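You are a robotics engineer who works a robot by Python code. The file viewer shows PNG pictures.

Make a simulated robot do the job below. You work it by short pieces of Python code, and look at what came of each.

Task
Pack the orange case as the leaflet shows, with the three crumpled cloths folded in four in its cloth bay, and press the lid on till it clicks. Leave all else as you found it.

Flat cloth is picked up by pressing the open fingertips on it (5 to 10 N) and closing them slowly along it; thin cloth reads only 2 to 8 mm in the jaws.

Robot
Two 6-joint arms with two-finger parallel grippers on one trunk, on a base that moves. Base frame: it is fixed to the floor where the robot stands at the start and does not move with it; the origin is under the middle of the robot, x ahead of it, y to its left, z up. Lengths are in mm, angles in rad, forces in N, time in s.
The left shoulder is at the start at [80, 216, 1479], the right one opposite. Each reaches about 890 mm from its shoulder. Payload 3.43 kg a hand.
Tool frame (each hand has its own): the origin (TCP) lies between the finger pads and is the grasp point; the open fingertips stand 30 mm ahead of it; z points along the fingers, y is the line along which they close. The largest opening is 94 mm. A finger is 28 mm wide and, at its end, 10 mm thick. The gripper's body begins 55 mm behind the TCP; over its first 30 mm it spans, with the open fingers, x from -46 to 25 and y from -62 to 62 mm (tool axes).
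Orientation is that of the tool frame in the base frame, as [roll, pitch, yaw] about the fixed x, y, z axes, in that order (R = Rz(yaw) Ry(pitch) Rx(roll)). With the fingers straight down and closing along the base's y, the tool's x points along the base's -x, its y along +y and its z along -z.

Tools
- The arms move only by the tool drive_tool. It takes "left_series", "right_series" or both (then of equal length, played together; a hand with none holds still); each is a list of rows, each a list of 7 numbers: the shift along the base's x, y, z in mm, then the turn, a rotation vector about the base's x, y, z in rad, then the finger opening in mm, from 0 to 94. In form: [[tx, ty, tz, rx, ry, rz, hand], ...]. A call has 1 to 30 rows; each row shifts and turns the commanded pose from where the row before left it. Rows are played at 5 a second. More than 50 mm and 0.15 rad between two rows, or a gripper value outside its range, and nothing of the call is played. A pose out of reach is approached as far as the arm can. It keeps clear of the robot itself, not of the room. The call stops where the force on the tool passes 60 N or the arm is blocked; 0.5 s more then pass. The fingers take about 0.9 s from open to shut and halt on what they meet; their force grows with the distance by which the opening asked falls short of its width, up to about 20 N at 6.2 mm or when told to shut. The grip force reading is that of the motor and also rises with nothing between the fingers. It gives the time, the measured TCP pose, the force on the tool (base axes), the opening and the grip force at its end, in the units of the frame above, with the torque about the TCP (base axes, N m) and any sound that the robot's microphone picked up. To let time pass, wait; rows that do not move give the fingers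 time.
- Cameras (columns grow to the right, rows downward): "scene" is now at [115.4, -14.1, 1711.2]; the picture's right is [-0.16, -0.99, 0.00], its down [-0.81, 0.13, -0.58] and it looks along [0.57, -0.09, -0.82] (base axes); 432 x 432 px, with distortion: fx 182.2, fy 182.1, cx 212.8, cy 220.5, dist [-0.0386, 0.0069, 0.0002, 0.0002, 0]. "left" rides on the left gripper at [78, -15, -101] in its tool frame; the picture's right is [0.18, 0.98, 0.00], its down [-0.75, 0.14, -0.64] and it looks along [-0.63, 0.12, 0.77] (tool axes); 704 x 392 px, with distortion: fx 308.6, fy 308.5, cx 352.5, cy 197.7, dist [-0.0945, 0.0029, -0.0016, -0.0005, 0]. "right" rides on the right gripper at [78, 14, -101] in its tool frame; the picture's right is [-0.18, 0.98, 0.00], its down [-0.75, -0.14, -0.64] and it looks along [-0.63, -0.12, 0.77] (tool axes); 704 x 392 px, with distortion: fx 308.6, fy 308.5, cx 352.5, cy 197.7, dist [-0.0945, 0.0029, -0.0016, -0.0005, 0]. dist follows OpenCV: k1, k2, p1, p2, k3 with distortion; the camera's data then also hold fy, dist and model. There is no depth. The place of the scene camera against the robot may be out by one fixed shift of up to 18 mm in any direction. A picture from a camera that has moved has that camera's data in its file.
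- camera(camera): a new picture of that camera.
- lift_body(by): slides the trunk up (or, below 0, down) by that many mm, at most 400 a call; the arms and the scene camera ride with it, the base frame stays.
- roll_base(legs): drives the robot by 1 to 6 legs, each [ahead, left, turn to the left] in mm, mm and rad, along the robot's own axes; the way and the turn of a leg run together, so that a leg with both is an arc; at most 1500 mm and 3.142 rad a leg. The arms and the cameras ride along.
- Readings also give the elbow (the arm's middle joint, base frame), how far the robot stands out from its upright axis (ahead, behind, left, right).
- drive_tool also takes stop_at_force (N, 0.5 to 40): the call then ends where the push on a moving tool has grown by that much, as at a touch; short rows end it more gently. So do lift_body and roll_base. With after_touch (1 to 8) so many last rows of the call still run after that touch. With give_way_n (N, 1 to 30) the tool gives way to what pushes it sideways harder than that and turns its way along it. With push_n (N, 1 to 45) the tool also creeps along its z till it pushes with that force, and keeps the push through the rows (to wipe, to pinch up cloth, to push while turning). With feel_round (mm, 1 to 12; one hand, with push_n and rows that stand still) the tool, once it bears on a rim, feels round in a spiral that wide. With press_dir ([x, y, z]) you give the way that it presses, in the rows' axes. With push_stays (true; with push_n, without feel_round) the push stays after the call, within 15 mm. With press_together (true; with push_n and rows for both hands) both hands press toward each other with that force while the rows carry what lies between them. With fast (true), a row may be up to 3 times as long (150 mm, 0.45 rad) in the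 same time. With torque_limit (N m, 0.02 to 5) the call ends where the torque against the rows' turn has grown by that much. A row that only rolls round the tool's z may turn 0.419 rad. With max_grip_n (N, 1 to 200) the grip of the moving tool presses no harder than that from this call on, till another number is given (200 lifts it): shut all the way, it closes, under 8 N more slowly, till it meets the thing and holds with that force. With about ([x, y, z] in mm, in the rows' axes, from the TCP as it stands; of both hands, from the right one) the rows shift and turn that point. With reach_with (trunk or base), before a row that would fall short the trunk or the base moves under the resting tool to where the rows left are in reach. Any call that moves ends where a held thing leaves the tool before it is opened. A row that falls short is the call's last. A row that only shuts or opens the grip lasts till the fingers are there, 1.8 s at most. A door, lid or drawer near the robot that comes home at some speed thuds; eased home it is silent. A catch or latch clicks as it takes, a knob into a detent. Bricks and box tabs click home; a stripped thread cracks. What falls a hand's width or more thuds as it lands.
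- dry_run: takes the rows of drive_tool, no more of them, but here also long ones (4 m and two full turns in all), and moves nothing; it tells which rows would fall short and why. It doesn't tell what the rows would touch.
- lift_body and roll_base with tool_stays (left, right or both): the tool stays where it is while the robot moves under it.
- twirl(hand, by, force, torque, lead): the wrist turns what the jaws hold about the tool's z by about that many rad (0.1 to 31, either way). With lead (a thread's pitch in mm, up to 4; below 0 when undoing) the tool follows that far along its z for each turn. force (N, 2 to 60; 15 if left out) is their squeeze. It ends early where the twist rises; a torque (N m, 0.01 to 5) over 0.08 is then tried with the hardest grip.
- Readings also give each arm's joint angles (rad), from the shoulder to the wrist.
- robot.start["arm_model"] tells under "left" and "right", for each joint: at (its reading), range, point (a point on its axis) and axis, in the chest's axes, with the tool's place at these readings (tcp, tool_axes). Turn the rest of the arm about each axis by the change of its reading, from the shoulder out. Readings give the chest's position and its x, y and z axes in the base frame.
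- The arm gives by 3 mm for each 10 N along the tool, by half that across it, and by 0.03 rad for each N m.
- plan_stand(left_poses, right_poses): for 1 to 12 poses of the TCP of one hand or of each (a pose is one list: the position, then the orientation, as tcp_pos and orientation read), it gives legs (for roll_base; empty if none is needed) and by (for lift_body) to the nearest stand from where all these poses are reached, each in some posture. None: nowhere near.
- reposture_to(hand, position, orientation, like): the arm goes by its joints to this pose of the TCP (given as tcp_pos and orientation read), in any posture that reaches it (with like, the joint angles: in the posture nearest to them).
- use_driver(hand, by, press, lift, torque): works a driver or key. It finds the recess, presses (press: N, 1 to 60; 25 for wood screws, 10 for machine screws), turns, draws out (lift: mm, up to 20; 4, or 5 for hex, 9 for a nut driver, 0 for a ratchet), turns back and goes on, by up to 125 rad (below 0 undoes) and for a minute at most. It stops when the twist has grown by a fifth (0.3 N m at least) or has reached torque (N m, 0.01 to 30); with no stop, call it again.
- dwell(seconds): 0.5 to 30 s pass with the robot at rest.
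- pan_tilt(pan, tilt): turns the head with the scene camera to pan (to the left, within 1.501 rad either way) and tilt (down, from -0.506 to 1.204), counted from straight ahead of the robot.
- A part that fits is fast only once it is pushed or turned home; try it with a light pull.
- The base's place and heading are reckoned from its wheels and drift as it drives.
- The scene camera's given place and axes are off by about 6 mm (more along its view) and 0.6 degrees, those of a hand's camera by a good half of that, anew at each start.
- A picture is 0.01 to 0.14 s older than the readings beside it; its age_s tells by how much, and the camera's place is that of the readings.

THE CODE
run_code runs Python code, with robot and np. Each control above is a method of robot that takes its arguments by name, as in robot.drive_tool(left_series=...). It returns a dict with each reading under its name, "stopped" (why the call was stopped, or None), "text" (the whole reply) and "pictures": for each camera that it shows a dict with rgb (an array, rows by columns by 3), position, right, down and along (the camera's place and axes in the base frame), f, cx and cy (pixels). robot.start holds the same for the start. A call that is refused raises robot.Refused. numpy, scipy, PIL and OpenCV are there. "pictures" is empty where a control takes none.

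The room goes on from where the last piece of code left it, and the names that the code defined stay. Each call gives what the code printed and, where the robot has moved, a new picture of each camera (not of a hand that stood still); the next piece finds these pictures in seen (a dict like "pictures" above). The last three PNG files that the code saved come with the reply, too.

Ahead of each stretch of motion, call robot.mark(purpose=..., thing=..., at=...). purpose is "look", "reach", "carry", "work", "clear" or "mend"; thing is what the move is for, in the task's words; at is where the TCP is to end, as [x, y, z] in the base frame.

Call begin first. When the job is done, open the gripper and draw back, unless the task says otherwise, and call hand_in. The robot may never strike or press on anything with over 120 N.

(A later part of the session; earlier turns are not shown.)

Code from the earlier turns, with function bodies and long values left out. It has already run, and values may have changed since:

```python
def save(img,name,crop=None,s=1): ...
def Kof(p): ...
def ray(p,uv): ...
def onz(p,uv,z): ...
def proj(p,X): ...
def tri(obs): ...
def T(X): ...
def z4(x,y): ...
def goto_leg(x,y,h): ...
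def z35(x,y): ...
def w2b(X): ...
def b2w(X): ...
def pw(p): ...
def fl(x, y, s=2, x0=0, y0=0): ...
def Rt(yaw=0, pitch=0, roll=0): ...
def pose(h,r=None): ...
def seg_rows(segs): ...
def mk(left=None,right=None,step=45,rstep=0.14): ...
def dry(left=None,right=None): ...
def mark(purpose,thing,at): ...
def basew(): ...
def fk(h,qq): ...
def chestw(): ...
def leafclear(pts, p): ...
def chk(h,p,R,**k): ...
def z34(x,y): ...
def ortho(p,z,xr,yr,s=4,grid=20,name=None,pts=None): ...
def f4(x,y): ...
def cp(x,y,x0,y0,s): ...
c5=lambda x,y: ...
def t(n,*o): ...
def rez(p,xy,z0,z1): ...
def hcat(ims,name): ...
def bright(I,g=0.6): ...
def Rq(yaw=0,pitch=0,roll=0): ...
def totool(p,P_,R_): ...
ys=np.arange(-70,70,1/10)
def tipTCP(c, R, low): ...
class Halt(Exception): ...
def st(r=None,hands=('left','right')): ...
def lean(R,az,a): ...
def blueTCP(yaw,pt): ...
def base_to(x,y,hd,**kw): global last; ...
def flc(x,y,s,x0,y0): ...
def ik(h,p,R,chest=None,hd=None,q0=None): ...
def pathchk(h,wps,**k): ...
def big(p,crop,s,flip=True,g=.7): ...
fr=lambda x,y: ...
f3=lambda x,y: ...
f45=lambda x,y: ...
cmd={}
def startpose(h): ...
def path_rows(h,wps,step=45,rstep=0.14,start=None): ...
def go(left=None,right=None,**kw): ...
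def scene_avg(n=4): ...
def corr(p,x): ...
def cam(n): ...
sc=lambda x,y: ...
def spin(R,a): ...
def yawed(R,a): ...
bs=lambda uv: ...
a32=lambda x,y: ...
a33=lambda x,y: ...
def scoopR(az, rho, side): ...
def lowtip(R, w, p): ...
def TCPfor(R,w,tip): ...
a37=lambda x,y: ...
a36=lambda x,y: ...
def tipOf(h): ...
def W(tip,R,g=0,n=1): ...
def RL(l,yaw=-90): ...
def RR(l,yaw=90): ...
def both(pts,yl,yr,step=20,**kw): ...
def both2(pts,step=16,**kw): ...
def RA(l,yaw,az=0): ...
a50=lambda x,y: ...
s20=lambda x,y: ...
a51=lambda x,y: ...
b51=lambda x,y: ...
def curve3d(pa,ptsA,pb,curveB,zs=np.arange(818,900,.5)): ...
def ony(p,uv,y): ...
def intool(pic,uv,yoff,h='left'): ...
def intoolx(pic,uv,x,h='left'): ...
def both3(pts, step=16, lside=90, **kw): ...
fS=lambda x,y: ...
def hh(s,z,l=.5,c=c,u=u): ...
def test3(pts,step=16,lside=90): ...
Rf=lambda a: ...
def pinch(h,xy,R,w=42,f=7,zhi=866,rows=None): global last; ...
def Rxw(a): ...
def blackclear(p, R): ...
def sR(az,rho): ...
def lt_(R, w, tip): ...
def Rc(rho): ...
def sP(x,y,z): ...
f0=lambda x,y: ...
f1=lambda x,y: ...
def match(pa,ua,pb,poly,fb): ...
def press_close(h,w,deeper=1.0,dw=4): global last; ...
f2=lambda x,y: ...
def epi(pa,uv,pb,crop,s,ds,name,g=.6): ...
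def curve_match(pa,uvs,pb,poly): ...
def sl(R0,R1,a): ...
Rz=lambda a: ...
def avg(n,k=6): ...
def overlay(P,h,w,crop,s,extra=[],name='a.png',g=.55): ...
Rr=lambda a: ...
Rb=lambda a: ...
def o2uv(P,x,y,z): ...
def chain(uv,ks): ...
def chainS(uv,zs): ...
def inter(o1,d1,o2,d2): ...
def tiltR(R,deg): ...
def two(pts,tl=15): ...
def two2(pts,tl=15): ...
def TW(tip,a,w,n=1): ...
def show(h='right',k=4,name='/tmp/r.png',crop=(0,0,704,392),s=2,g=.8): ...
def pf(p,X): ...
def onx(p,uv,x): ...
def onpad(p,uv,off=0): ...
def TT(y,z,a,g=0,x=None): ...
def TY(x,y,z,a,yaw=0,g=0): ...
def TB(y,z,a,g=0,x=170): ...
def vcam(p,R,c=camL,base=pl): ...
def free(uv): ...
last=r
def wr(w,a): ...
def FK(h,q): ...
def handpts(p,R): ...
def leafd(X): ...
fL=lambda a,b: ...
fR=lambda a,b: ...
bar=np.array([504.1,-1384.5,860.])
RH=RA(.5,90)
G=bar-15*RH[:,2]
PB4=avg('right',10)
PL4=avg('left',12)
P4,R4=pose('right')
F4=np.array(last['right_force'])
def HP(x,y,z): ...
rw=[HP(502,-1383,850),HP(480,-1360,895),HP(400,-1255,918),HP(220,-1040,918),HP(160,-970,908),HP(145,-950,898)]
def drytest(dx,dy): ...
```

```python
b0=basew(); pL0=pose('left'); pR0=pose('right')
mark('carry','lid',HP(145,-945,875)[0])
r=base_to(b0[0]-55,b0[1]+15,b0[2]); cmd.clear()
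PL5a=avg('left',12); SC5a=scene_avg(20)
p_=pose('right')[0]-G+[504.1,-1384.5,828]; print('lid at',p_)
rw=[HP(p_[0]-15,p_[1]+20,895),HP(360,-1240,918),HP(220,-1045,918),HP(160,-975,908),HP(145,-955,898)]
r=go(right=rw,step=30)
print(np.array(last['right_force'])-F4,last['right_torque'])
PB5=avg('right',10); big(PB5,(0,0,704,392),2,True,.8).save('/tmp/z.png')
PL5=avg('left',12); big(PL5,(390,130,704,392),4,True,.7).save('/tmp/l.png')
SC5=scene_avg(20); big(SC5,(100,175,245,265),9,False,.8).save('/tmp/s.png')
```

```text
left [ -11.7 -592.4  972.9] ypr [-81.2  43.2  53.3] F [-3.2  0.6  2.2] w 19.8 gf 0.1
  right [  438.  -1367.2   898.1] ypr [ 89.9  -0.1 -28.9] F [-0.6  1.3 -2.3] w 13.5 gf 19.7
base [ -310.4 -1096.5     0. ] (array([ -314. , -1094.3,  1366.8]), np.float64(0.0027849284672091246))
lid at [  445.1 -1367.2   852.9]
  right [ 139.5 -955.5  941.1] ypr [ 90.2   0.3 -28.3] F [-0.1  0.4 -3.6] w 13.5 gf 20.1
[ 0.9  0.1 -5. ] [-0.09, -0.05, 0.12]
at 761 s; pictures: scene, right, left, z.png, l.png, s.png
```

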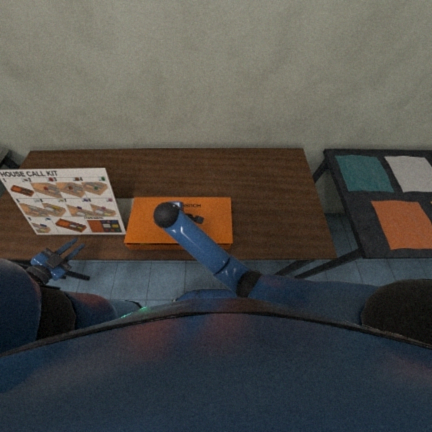

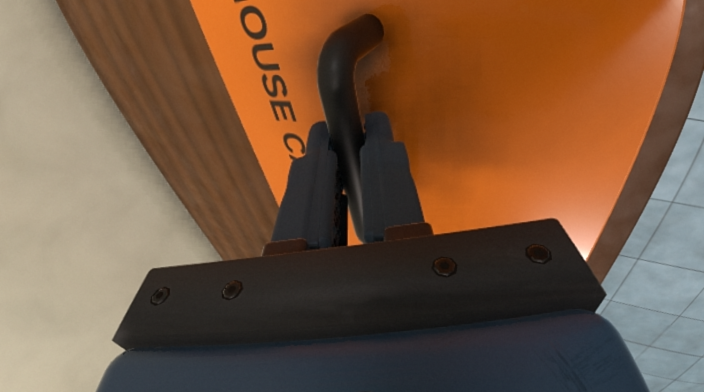

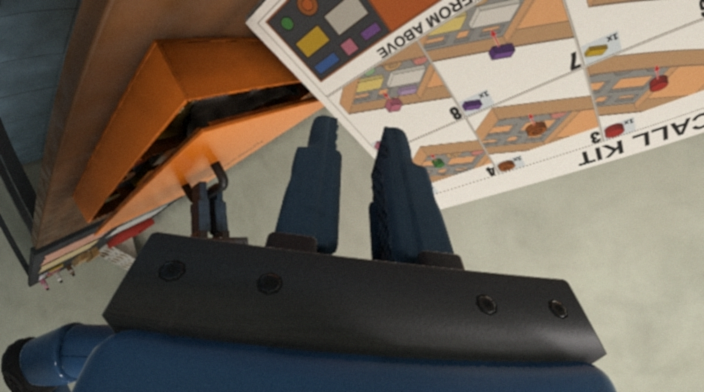

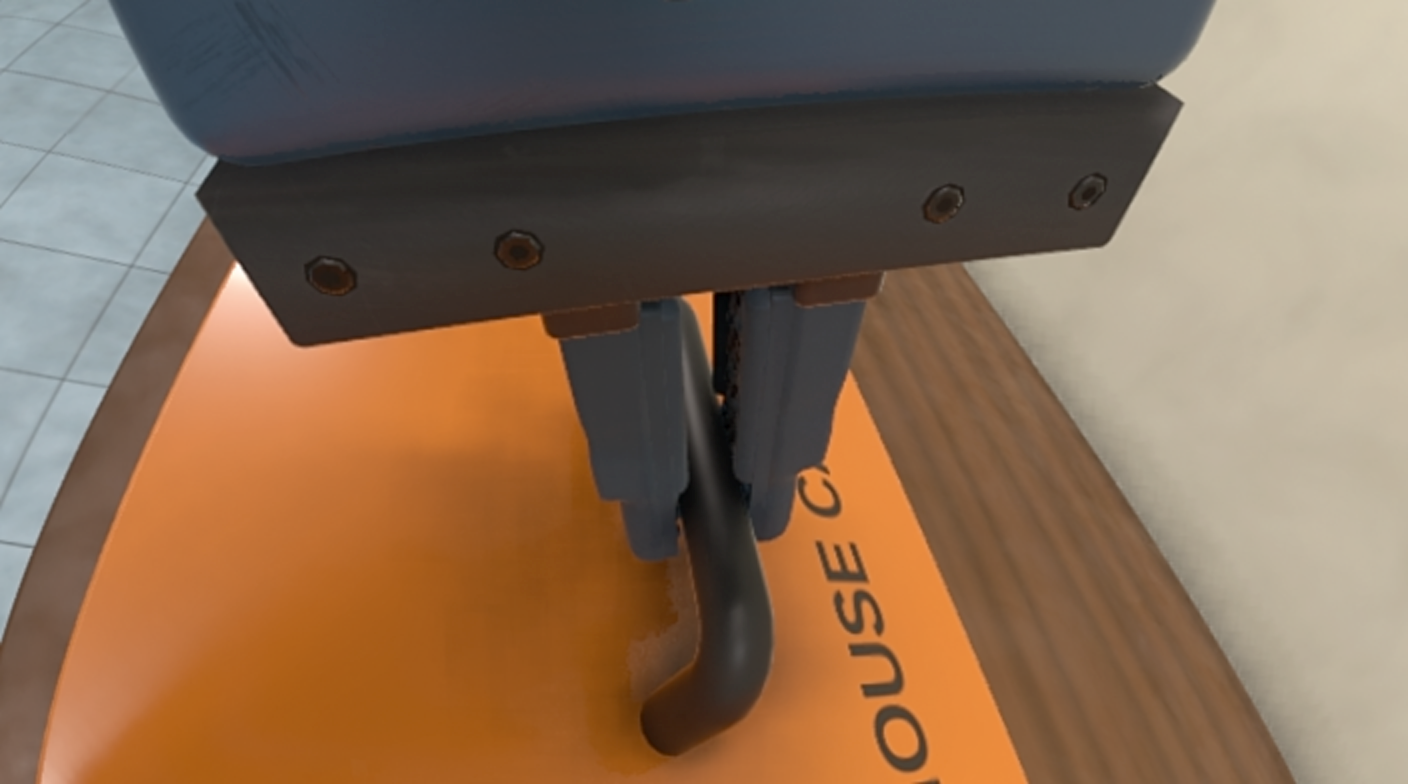

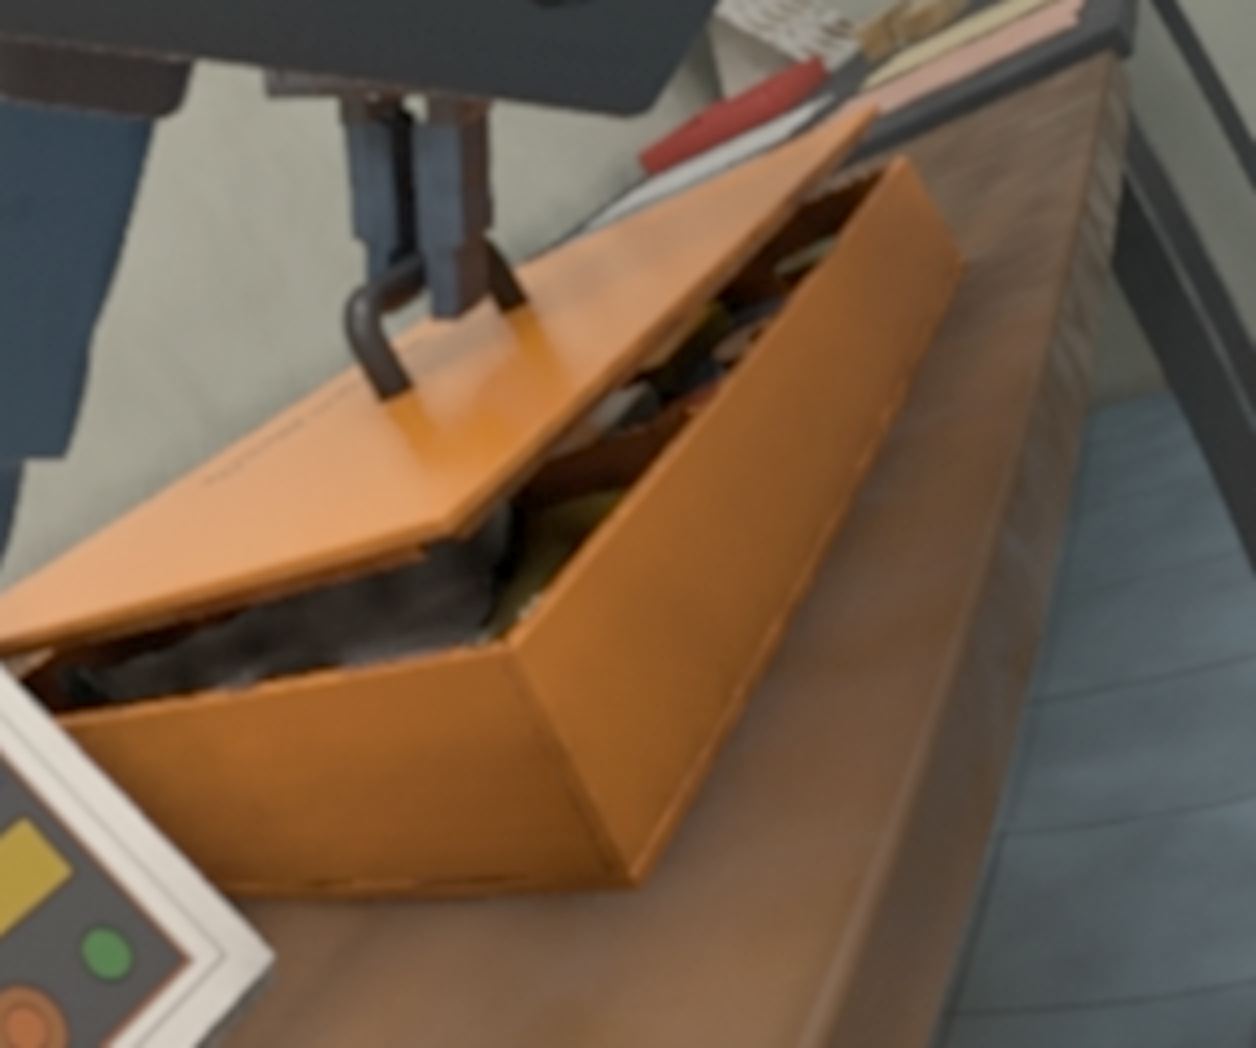

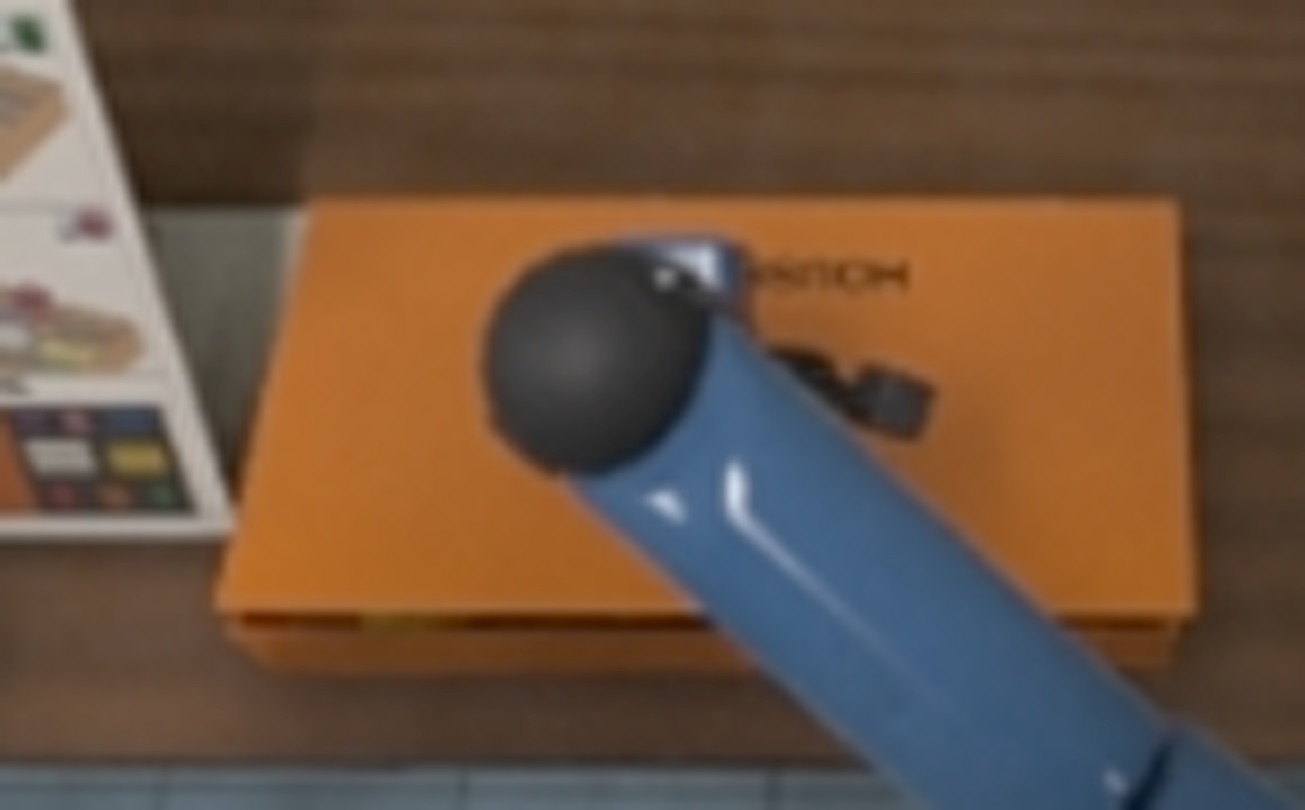

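```python
P5,R5=pose('right')
def lidpts(P,R):
    L=np.array([[396.5,-1168.7,828],[396.5,-1602,828],[613,-1602,828],[613,-1168.7,828]])
    return (L-P4)@R4@R.T+P
LP=lidpts(P5,R5); print(np.round(LP,1))
big(PL5,(470,240,550,320),14,True,.7).save('/tmp/l.png'); big(PL5,(570,140,650,210),14,True,.7).save('/tmp/l2.png')
for z in (870.5,872):
    print(z,'case FL',np.round(onz(PL5,fL(510,640),z),1),'FR',np.round(onz(PL5,fL(903,156),z),1),'left',np.round(onz(PL5,fL(60,716),z),1))
print('bottom',np.round(onz(PL5,fL(638,885),821.5),1),np.round(onz(PL5,fL(967,262),821.5),1))
print('lid FL',np.round(onz(PL5,fL(446,522),LP[0,2]),1),'FR',np.round(onz(PL5,fL(878,105),LP[1,2]),1),'left',np.round(onz(PL5,fL(0,640),LP[3,2]),1))
sc=lambda a,b: cp(a,b,100,175,9)
print('scene lid',[np.round(onz(SC5,sc(*a),LP[i,2]),1).tolist() for i,a in enumerate(((214,607),(1197,613),(1178,203),(313,201)))])
ortho(SC5a,872,(0,300),(-1200,-680),2.6,20,'/tmp/o2.png'); print(PL5['position'],SC5['position'])
```

```text
[[   39.1  -738.9   896.5]
 [   37.8 -1172.2   896.5]
 [  254.3 -1172.9   895.6]
 [  255.6  -739.6   895.6]]
870.5 case FL [  36.8 -731.7  870.5] FR [   36.9 -1163.    870.5] left [ 180.2 -733.2  870.5]
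872 case FL [  34.2 -727.9  872. ] FR [   34.3 -1151.6   872. ] left [ 175.1 -729.4  872. ]
bottom [  32.4 -725.5  821.5] [   32.8 -1148.8   821.5]
lid FL [  35.7 -729.8  896.5] FR [   30.6 -1143.3   896.5] left [ 189.3 -733.   895.6]
scene lid [[37.9, -730.9, 896.5], [35.1, -1165.1, 896.5], [250.4, -1166.4, 895.6], [253.7, -733.0, 895.6]]
[-110.8 -517.7  955.5] [ -208.6 -1089.3  1576.2]
at 761 s; pictures: l.png, l2.png, o2.png
```

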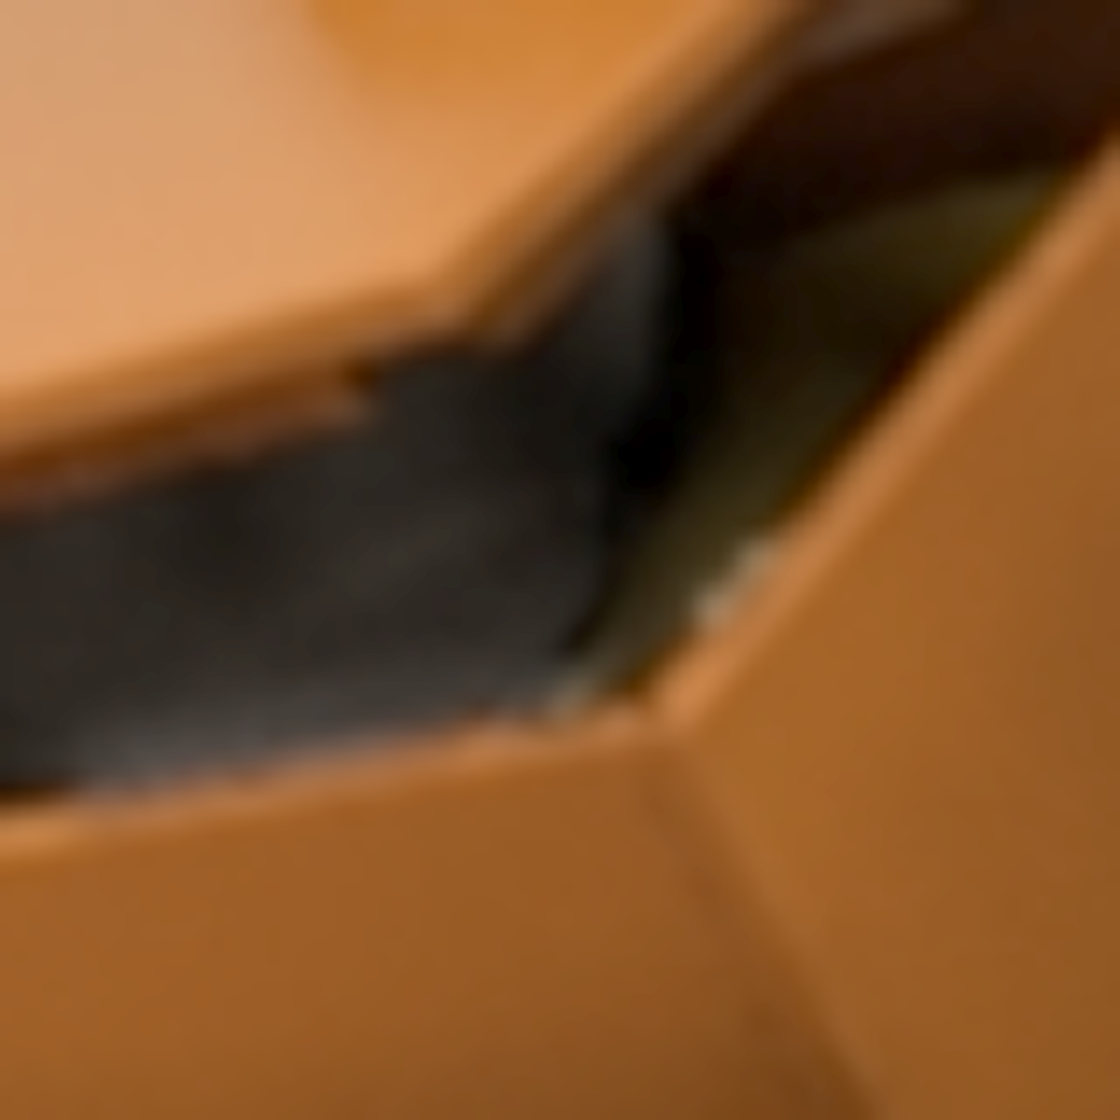

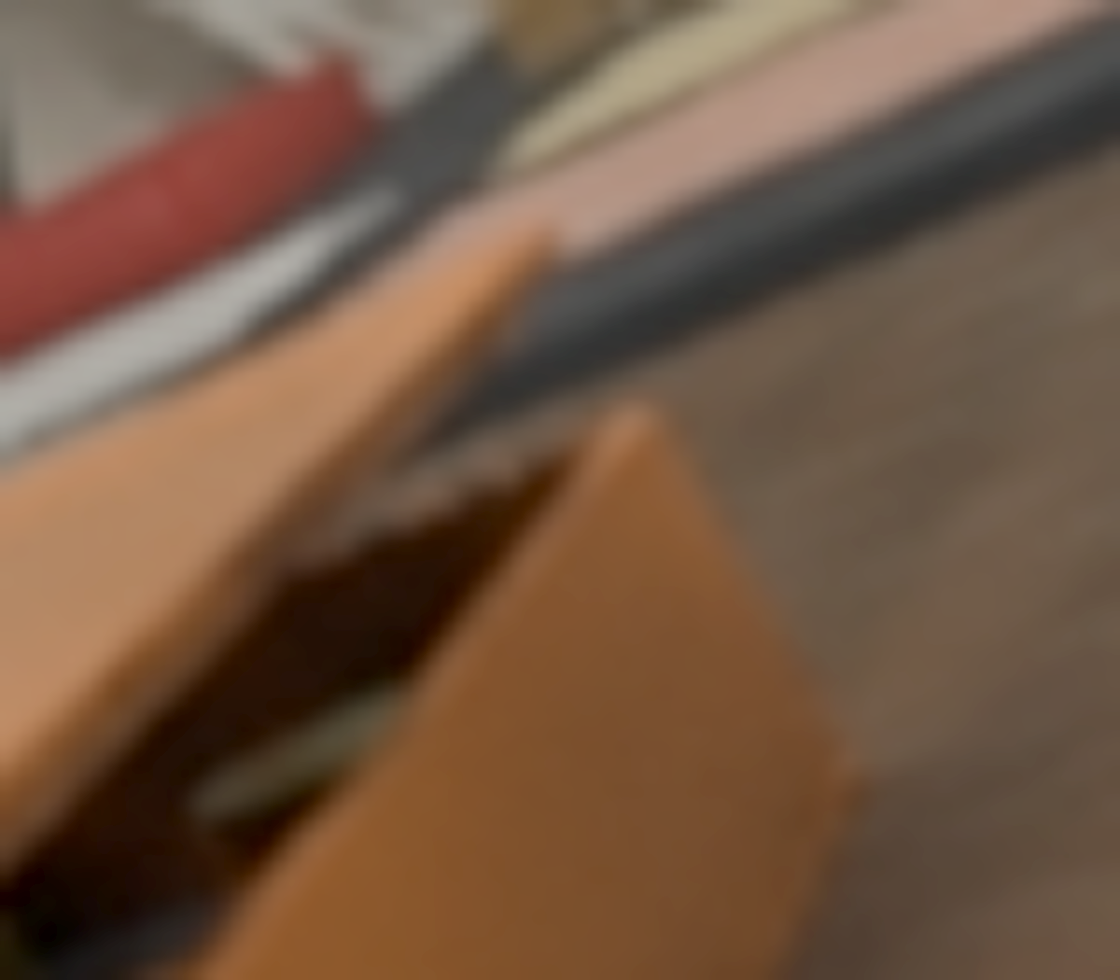

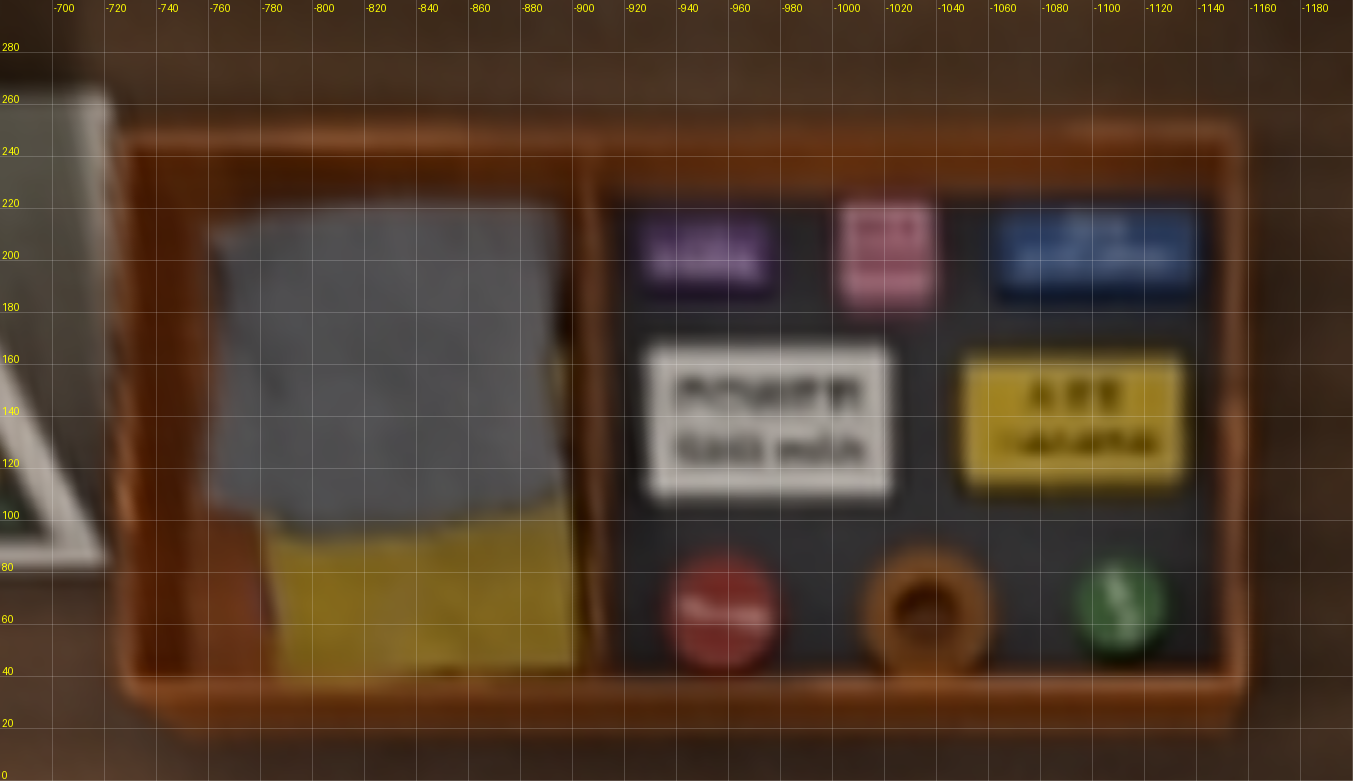

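```python
pc,Rc=startpose('right')
RH2=Rz(0.62)@Rc; p2=pc+[-2,7,-13]
mark('carry','lid',p2+[0,0,-9])
r=go(right=[(p2,RH2,0)],step=6)
P6,R6=pose('right'); LP=lidpts(P6,R6); print(np.round(LP,1))
PL6=avg('left',16); SC6=scene_avg(20)
big(PL6,(470,250,550,330),14,True,.7).save('/tmp/l.png'); big(PL6,(570,140,650,210),14,True,.7).save('/tmp/l2.png'); big(SC6,(100,175,245,265),9,False,.8).save('/tmp/s.png')
```

```text
right [ 137.6 -949.1  927.4] ypr [ 90.7   0.2 -28.2] F [-0.4  0.7 -2.7] w 13.5 gf 19.5
[[   35.   -733.6   882.5]
 [   38.1 -1166.9   883.3]
 [  254.6 -1165.3   882.3]
 [  251.5  -732.    881.4]]
at 762 s; pictures: scene, right, l.png, l2.png, s.png
```

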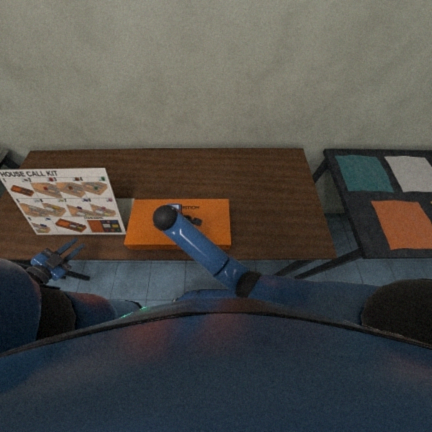

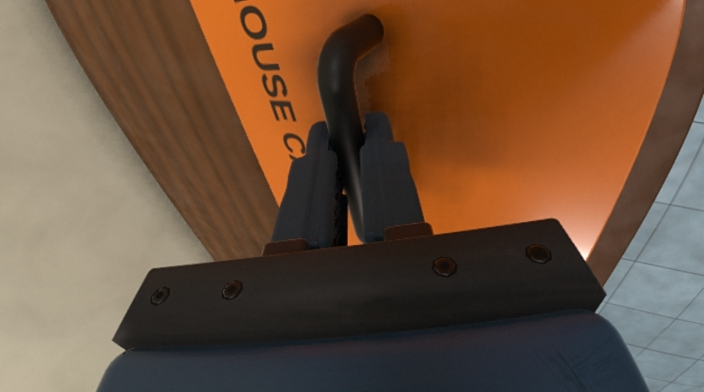

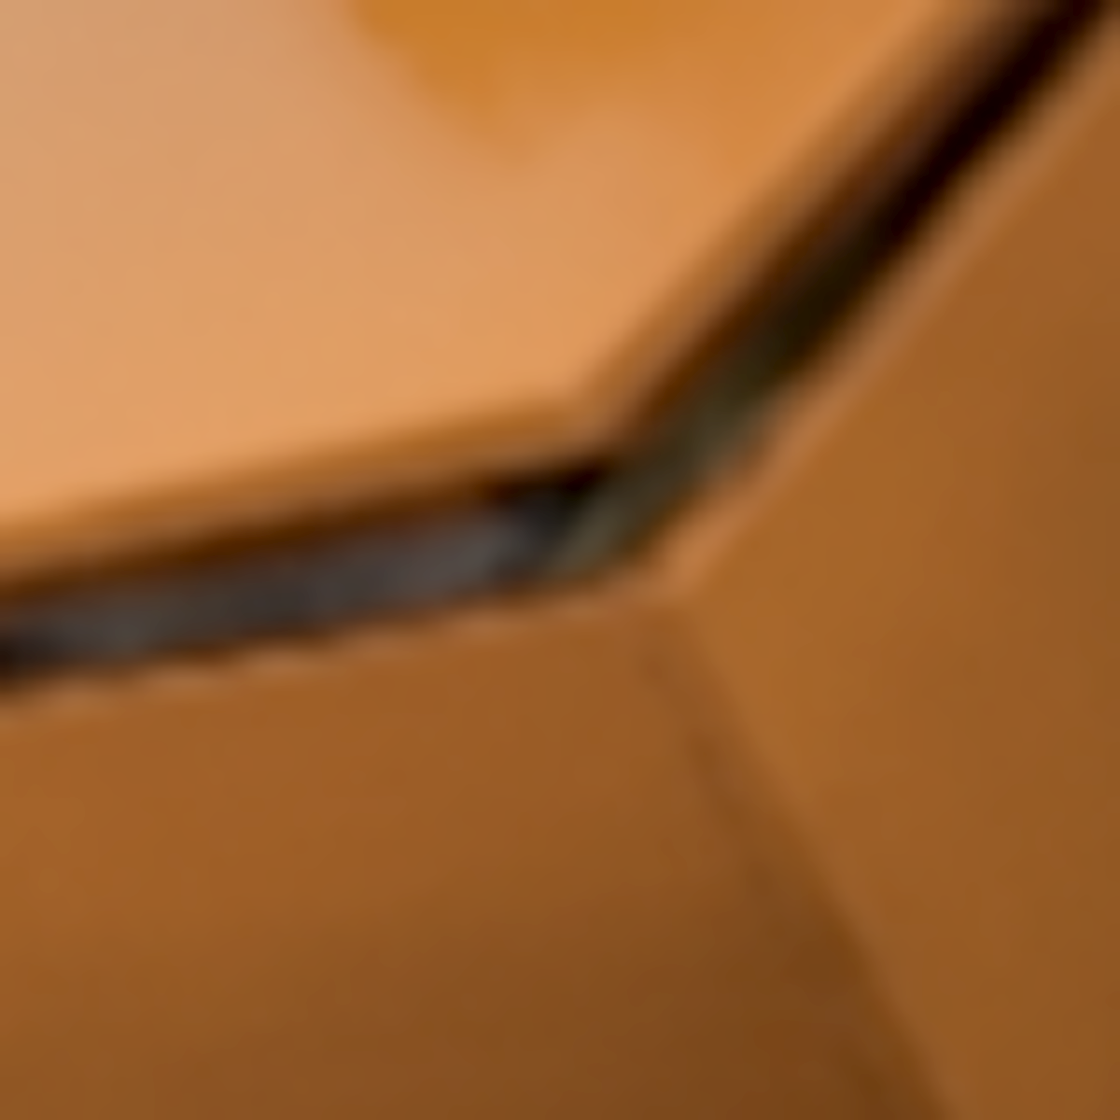

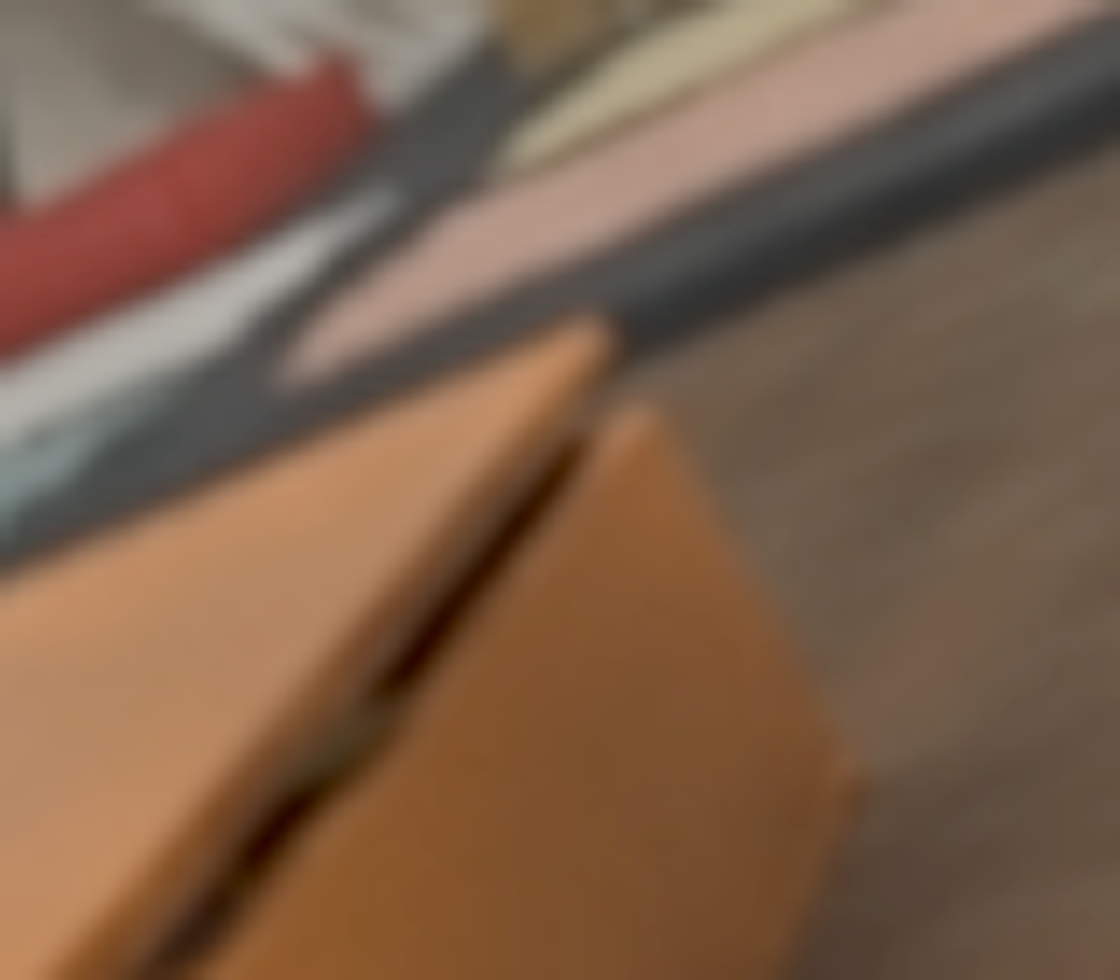

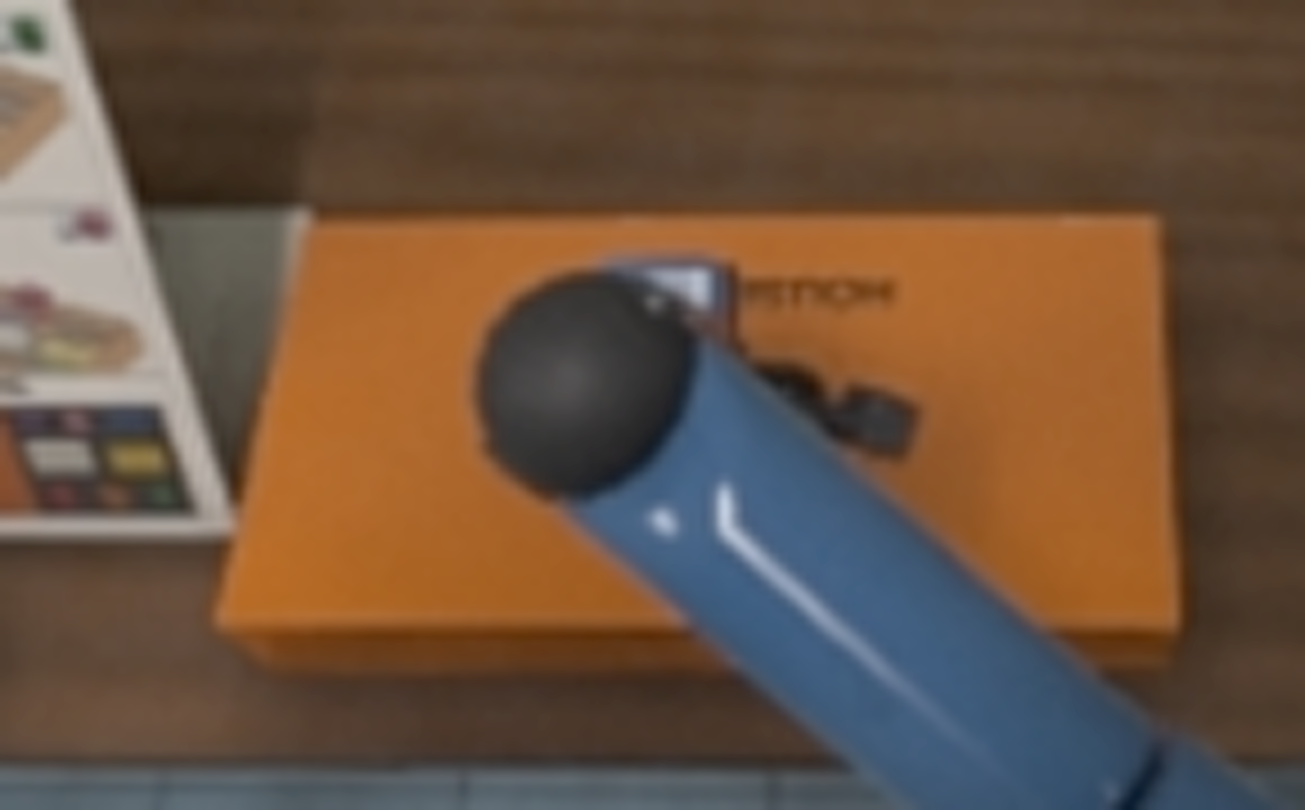

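```python
def az(p,uv):
    d=ray(p,uv)[0]; return np.degrees(np.arctan2(d[0],-d[1]))
f1=lambda a,b: fl(a,b,14,470,250); f2=lambda a,b: fl(a,b,14,570,140)
print('FL lid',az(PL6,f1(572,405)),az(PL6,f1(608,452)),'case',az(PL6,f1(688,600)),az(PL6,f1(950,1115)),' 1deg=4.4mm')
print('FR lid',az(PL6,f2(612,325)),az(PL6,f2(620,345)),'case',az(PL6,f2(655,405)),az(PL6,f2(830,730)),' 1deg=11.4mm')
from scipy.ndimage import map_coordinates
def prof(p,X):
    uv=proj(p,X); im=p['rgb'].astype(float); return np.stack([map_coordinates(im[...,c],[uv[:,1],uv[:,0]],order=3) for c in range(3)],1)
import matplotlib; 
def line(p,z,xs_,ys):
    return np.mean([prof(p,np.stack([np.full_like(ys,x),ys,np.full_like(ys,z)],1))[:,0] for x in xs_],0)
ys=np.arange(-1172,-1140,2.)
np.set_printoptions(linewidth=200,precision=1,suppress=True)
print(ys); print('lid ',line(SC6,883,np.arange(60,230,5.),ys)); print('case',line(SC5a,872,np.arange(60,230,5.),ys))
ys=np.arange(-740,-708,2.)
print(ys); print('lid ',line(SC6,882,np.arange(42,70,2.),ys)); print('case',line(SC5a,872,np.arange(42,70,2.),ys))
def linex(p,z,xs_,ys): return np.mean([prof(p,np.stack([xs_,np.full_like(xs_,y),np.full_like(xs_,z)],1))[:,0] for y in ys],0)
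for yr in ((-820,-750),(-1140,-1070)):
    x_=np.arange(236,264,2.); print(x_); print('lid ',linex(SC6,882,x_,np.arange(*yr,3.))); print('case',linex(SC5a,872,x_,np.arange(*yr,3.)))
```

```text
FL lid 34.71507098960601 34.60208671637442 case 34.59119472713565 34.67244178290647  1deg=4.4mm
FR lid 12.737167739844622 12.76950438485066 case 12.775102035345554 12.88754691387326  1deg=11.4mm
Traceback (most recent call last):
  File "code380", line 9, in <module>
    import matplotlib;
    ^^^^^^^^^^^^^^^^^
ModuleNotFoundError: No module named 'matplotlib'
at 762 s; pictures: none, as the robot has not moved
```

```python
def line(p,z,xs_,ys):
    return np.mean([prof(p,np.stack([np.full_like(ys,x),ys,np.full_like(ys,z)],1))[:,0] for x in xs_],0)
np.set_printoptions(linewidth=200,precision=1,suppress=True)
ys=np.arange(-1172,-1140,2.)
print(ys); print('lid ',line(SC6,883,np.arange(60,230,5.),ys)); print('case',line(SC5a,872,np.arange(60,230,5.),ys))
ys=np.arange(-740,-708,2.)
print(ys); print('lid ',line(SC6,882,np.arange(42,70,2.),ys)); print('case',line(SC5a,872,np.arange(42,70,2.),ys))
def linex(p,z,xs_,ys): return np.mean([prof(p,np.stack([xs_,np.full_like(xs_,y),np.full_like(xs_,z)],1))[:,0] for y in ys],0)
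for yr in ((-820,-750),(-1140,-1070)):
    x_=np.arange(236,264,2.); print(x_); print('lid ',linex(SC6,882,x_,np.arange(*yr,3.))); print('case',linex(SC5a,872,x_,np.arange(*yr,3.)))
```

```text
[-1172. -1170. -1168. -1166. -1164. -1162. -1160. -1158. -1156. -1154. -1152. -1150. -1148. -1146. -1144. -1142.]
lid  [ 52.4  52.1  52.2  52.7  54.7  61.   75.1  97.  120.3 136.8 144.  145.9 146.8 147.5 148.  148.4]
case [48.9 48.4 48.3 48.7 50.7 56.9 69.2 85.7 98.4 99.  87.1 70.  54.6 43.6 37.3 34.8]
[-740. -738. -736. -734. -732. -730. -728. -726. -724. -722. -720. -718. -716. -714. -712. -710.]
lid  [170.5 170.5 170.1 169.6 168.9 166.  156.4 137.6 114.   94.1  82.6  77.8  76.3  76.1  76.2  76.4]
case [ 74.1  75.5  78.6  85.9  97.2 107.7 110.5 103.2  91.5  82.6  78.1  76.5  76.2  76.5  76.9  77.2]
[236. 238. 240. 242. 244. 246. 248. 250. 252. 254. 256. 258. 260. 262.]
lid  [156.  155.7 155.5 155.3 153.1 146.8 135.5 120.9 104.9  89.9  78.4  72.3  70.6  70.8]
case [ 69.1  72.   78.8  91.4 105.9 114.6 111.9 101.2  88.5  78.2  70.9  66.8  65.4  65.7]
[236. 238. 240. 242. 244. 246. 248. 250. 252. 254. 256. 258. 260. 262.]
lid  [157.1 156.8 156.3 155.5 154.7 153.3 148.3 136.2 117.1  97.1  82.3  74.   69.9  67.7]
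case [ 82.2  83.4  85.6  89.   93.3  98.  101.6 101.7  96.6  88.3  80.4  75.3  72.3  70.2]
at 762 s; pictures: none, as the robot has not moved
```

```python
pc,Rc=startpose('right'); F6=np.array(last['right_force'])
mark('carry','lid',pc+[0,0,-9])
r=go(right=[(pc+[0,0,-12],Rc,0)],step=1.5,stop_at_force=9)
print(r['text'][-700:]); P7,R7=pose('right'); print(P7-P6,np.round(lidpts(P7,R7),1))
PL7=avg('left',10); big(PL7,(390,130,704,392),4,True,.7).save('/tmp/l.png')
```

```text
t 764.1 stopped: stopped in row 8 (right hand): the force on the tool changed by as much as was asked; the commanded pose now lies on the row's line, as far along as the tool got
  right [ 137.6 -948.7  921.4] ypr [ 90.7   0.2 -28.7] F [-1.1 -0.5 -1.3] w 13.5 gf 20.1
ue: [-0.09, -0.07, 0.2]
right_grip_width: 13.5
right_gripper_force: 20.1
right_joint angles: [-0.927, 0.288, 0.0, 1.625, -0.389, -1.587, -0.724]
right_elbow: [960.0, -1161.0, 1030.0]
right joints allow a turn about the tool's z of: [3.665, -2.269]
trunk travel left (down, up): [-699.0, 141.0]
robot x, y, heading: [769.4, -1134.2, 0.439]
stands out: [480.0, 400.0, 620.0, 370.0]
chest position: [768.6, -1133.3, 1366.7]
chest axes: [[0.9078, 0.4194, -0.0002], [-0.4194, 0.9078, 0.0], [0.0002, 0.0001, 1.0]]
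head pan, tilt: [0.002, 1.101]
stopped in row 8 (right hand): the force on the tool changed by as much as was asked; the commanded pose now lies on the row's line, as far along as the tool got
[-0.1  0.4 -6. ] [[   35.6  -733.1   875.7]
 [   38.2 -1166.4   876.5]
 [  254.7 -1165.1   877.2]
 [  252.1  -731.8   876.3]]
at 764 s; pictures: scene, right, l.png
```

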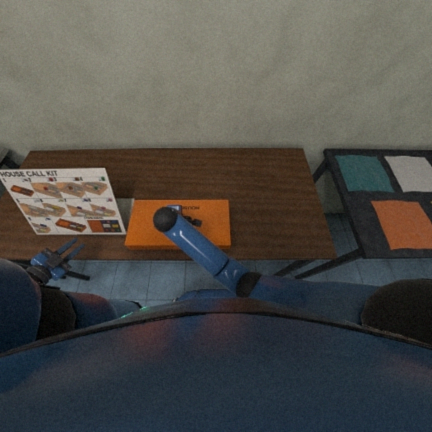

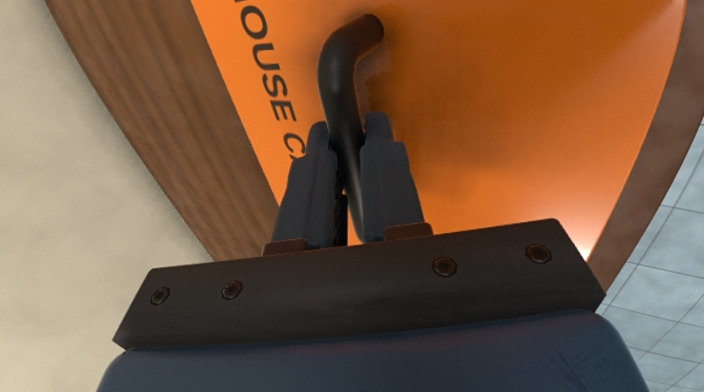

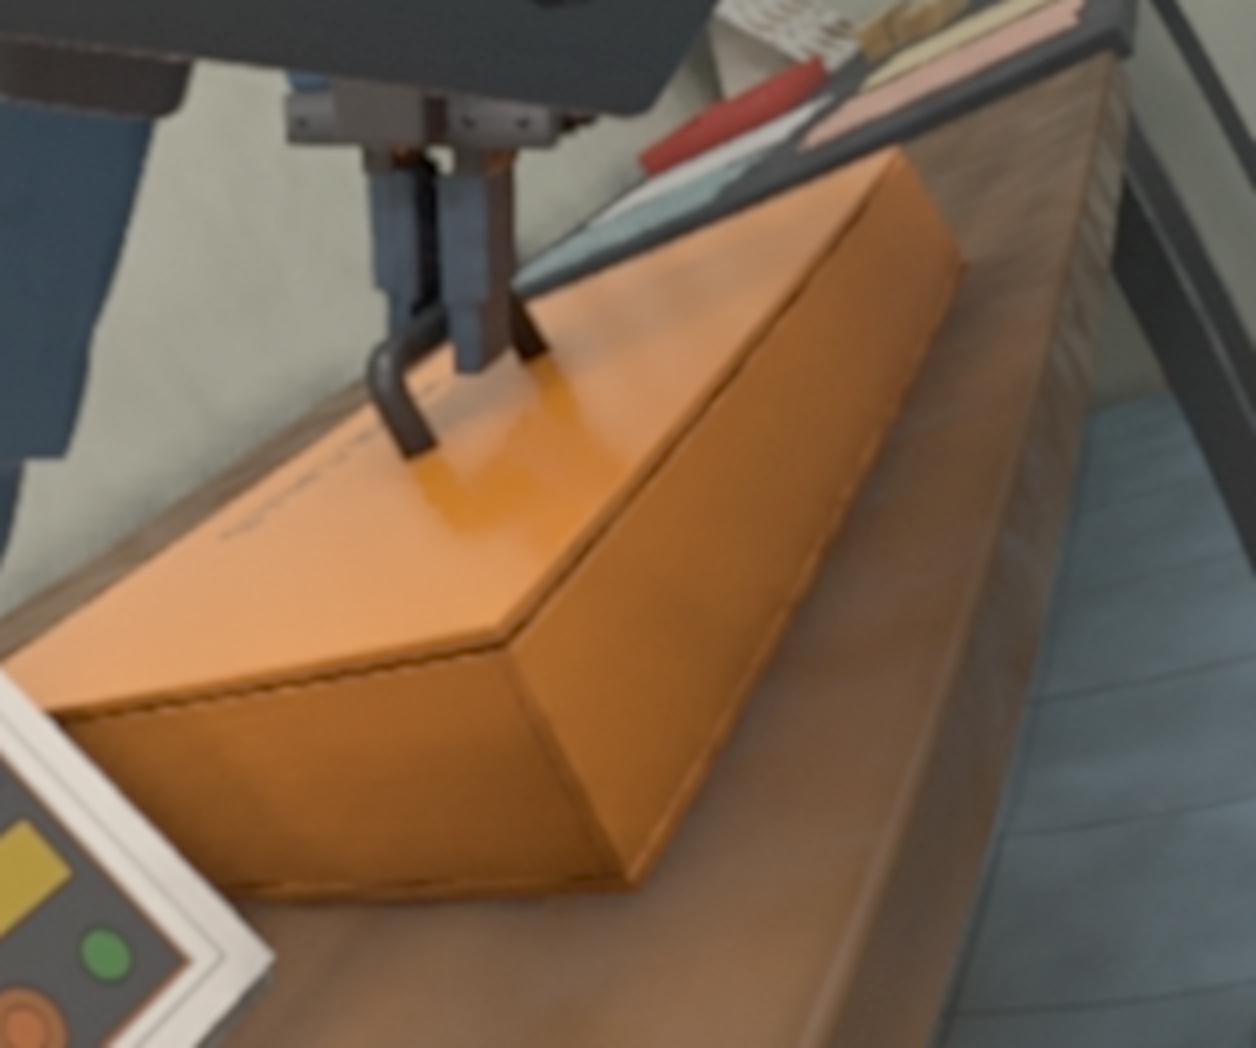

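```python
mark('work','lid',P7+[0,0,-2])
r=robot.drive_tool(right_series=[[0,0,0,0,0,0,0]]*8,push_n=30,press_dir=[0,0,-1]); last=r; cmd.pop('right',None)
print('\n'.join(l for l in r['text'].split('\n') if not l.startswith(('left','chest','head','trunk','robot','stands'))))
P8,R8=pose('right'); print(P8-P7)
PL8=avg('left',10); big(PL8,(390,130,704,392),4,True,.7).save('/tmp/l.png')
```

```text
time: 766.0
right_tcp_pos: [1115.0, -813.4, 919.2]
right_orientation: [-2.618, 0.009, -1.127]
right_force: [3.3, -6.1, 26.8]
right_mean force: [1.76, -5.23, 20.94]
right_torque: [0.15, -0.21, 0.34]
right_grip_width: 13.8
right_gripper_force: 20.2
right_joint angles: [-0.93, 0.281, 0.0, 1.616, -0.403, -1.559, -0.714]
right_elbow: [960.0, -1163.0, 1029.0]
right joints allow a turn about the tool's z of: [3.665, -2.269]
heard: snap
[-0.1 -0.3 -2.2]
at 766 s; pictures: scene, l.png
```

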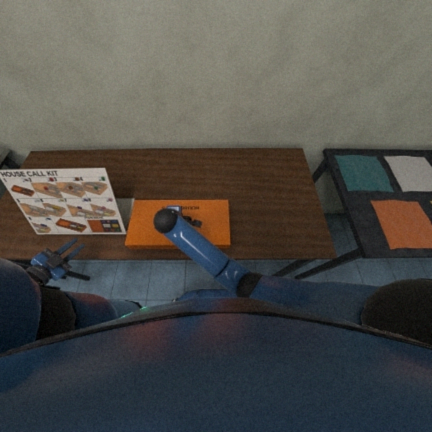

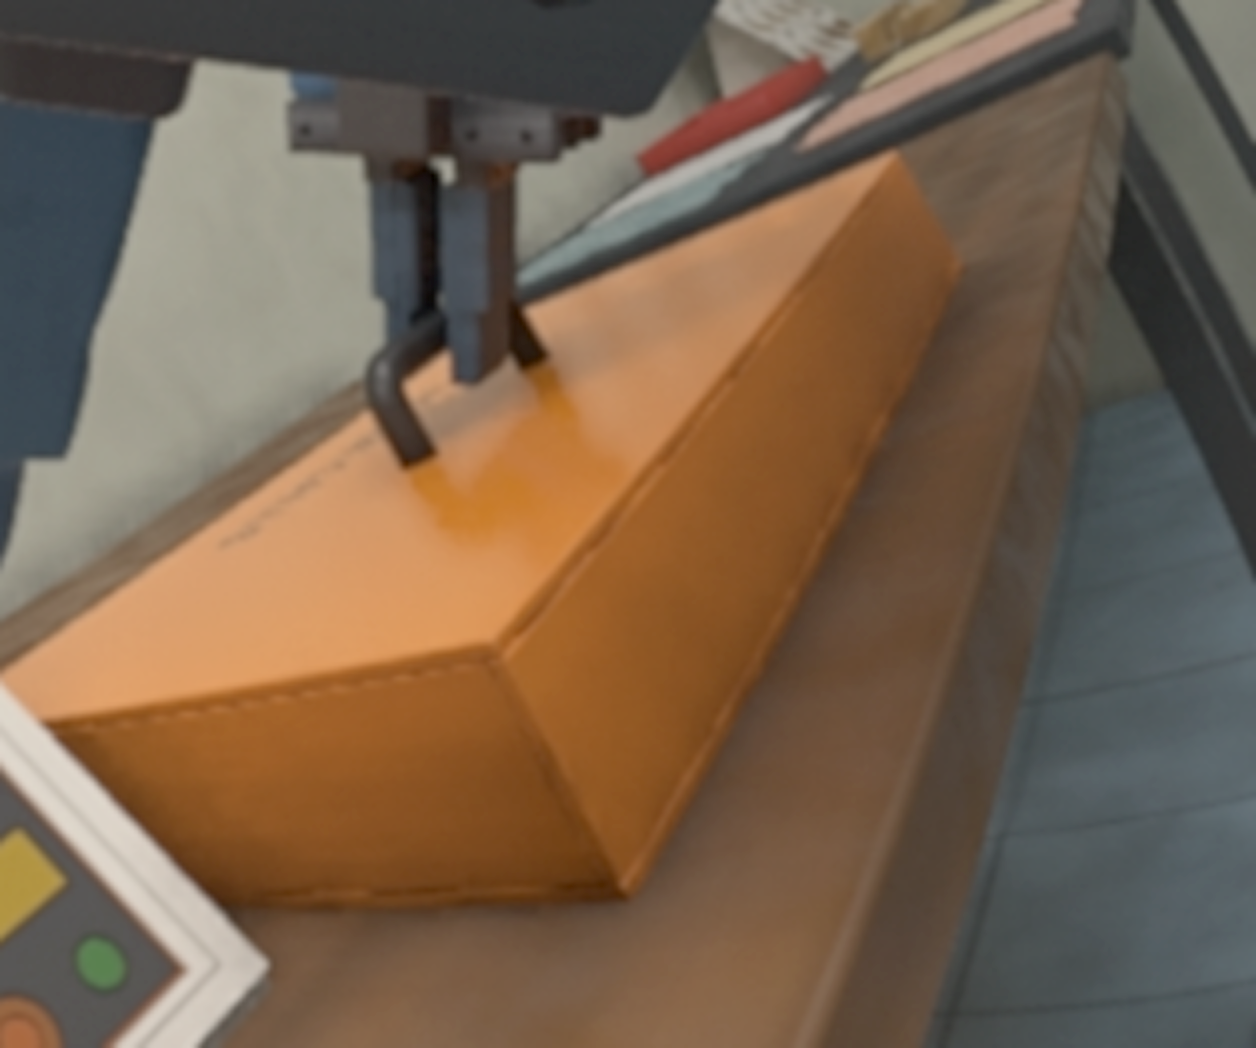

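```python
r=robot.dwell(seconds=0.5); last=r; print(r['right_force'],r.get('right_mean force'),pose('right')[0]-P8)
```

```text
[2.7, -6.2, 25.3] [3.02, -6.29, 26.28] [0.  0.1 0. ]
at 766 s; pictures: scene
```

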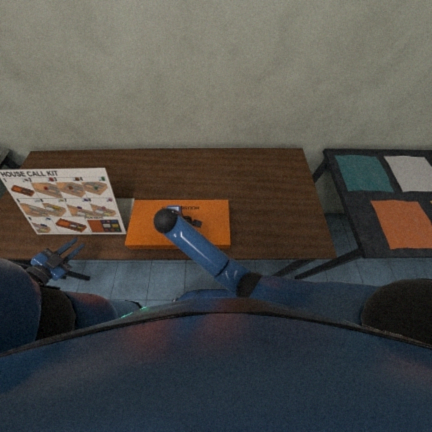

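```python
mark('work','lid',P8+[0,0,1])
r=robot.drive_tool(right_series=[[0,0,0,0,0,0,0]]*6,push_n=6,press_dir=[0,0,1]); last=r; cmd.pop('right',None)
print('\n'.join(l for l in r['text'].split('\n') if not l.startswith(('left','chest','head','trunk','robot','stands'))))
P9,R9=pose('right'); print(P9-P8)
PL9=avg('left',10); big(PL9,(390,130,704,392),4,True,.7).save('/tmp/l.png')
```

```text
time: 767.9
right_tcp_pos: [1115.8, -813.0, 920.4]
right_orientation: [-2.646, 0.0, -1.129]
right_force: [-0.3, -1.8, -13.1]
right_mean force: [0.9, -2.22, -2.92]
right_torque: [-0.03, 0.2, 0.12]
right_grip_width: 13.5
right_gripper_force: 19.9
right_joint angles: [-0.923, 0.288, 0.0, 1.623, -0.387, -1.592, -0.726]
right_elbow: [961.0, -1160.0, 1030.0]
right joints allow a turn about the tool's z of: [3.665, -2.269]
[0.9 0.  1.2]
at 768 s; pictures: scene, l.png
```

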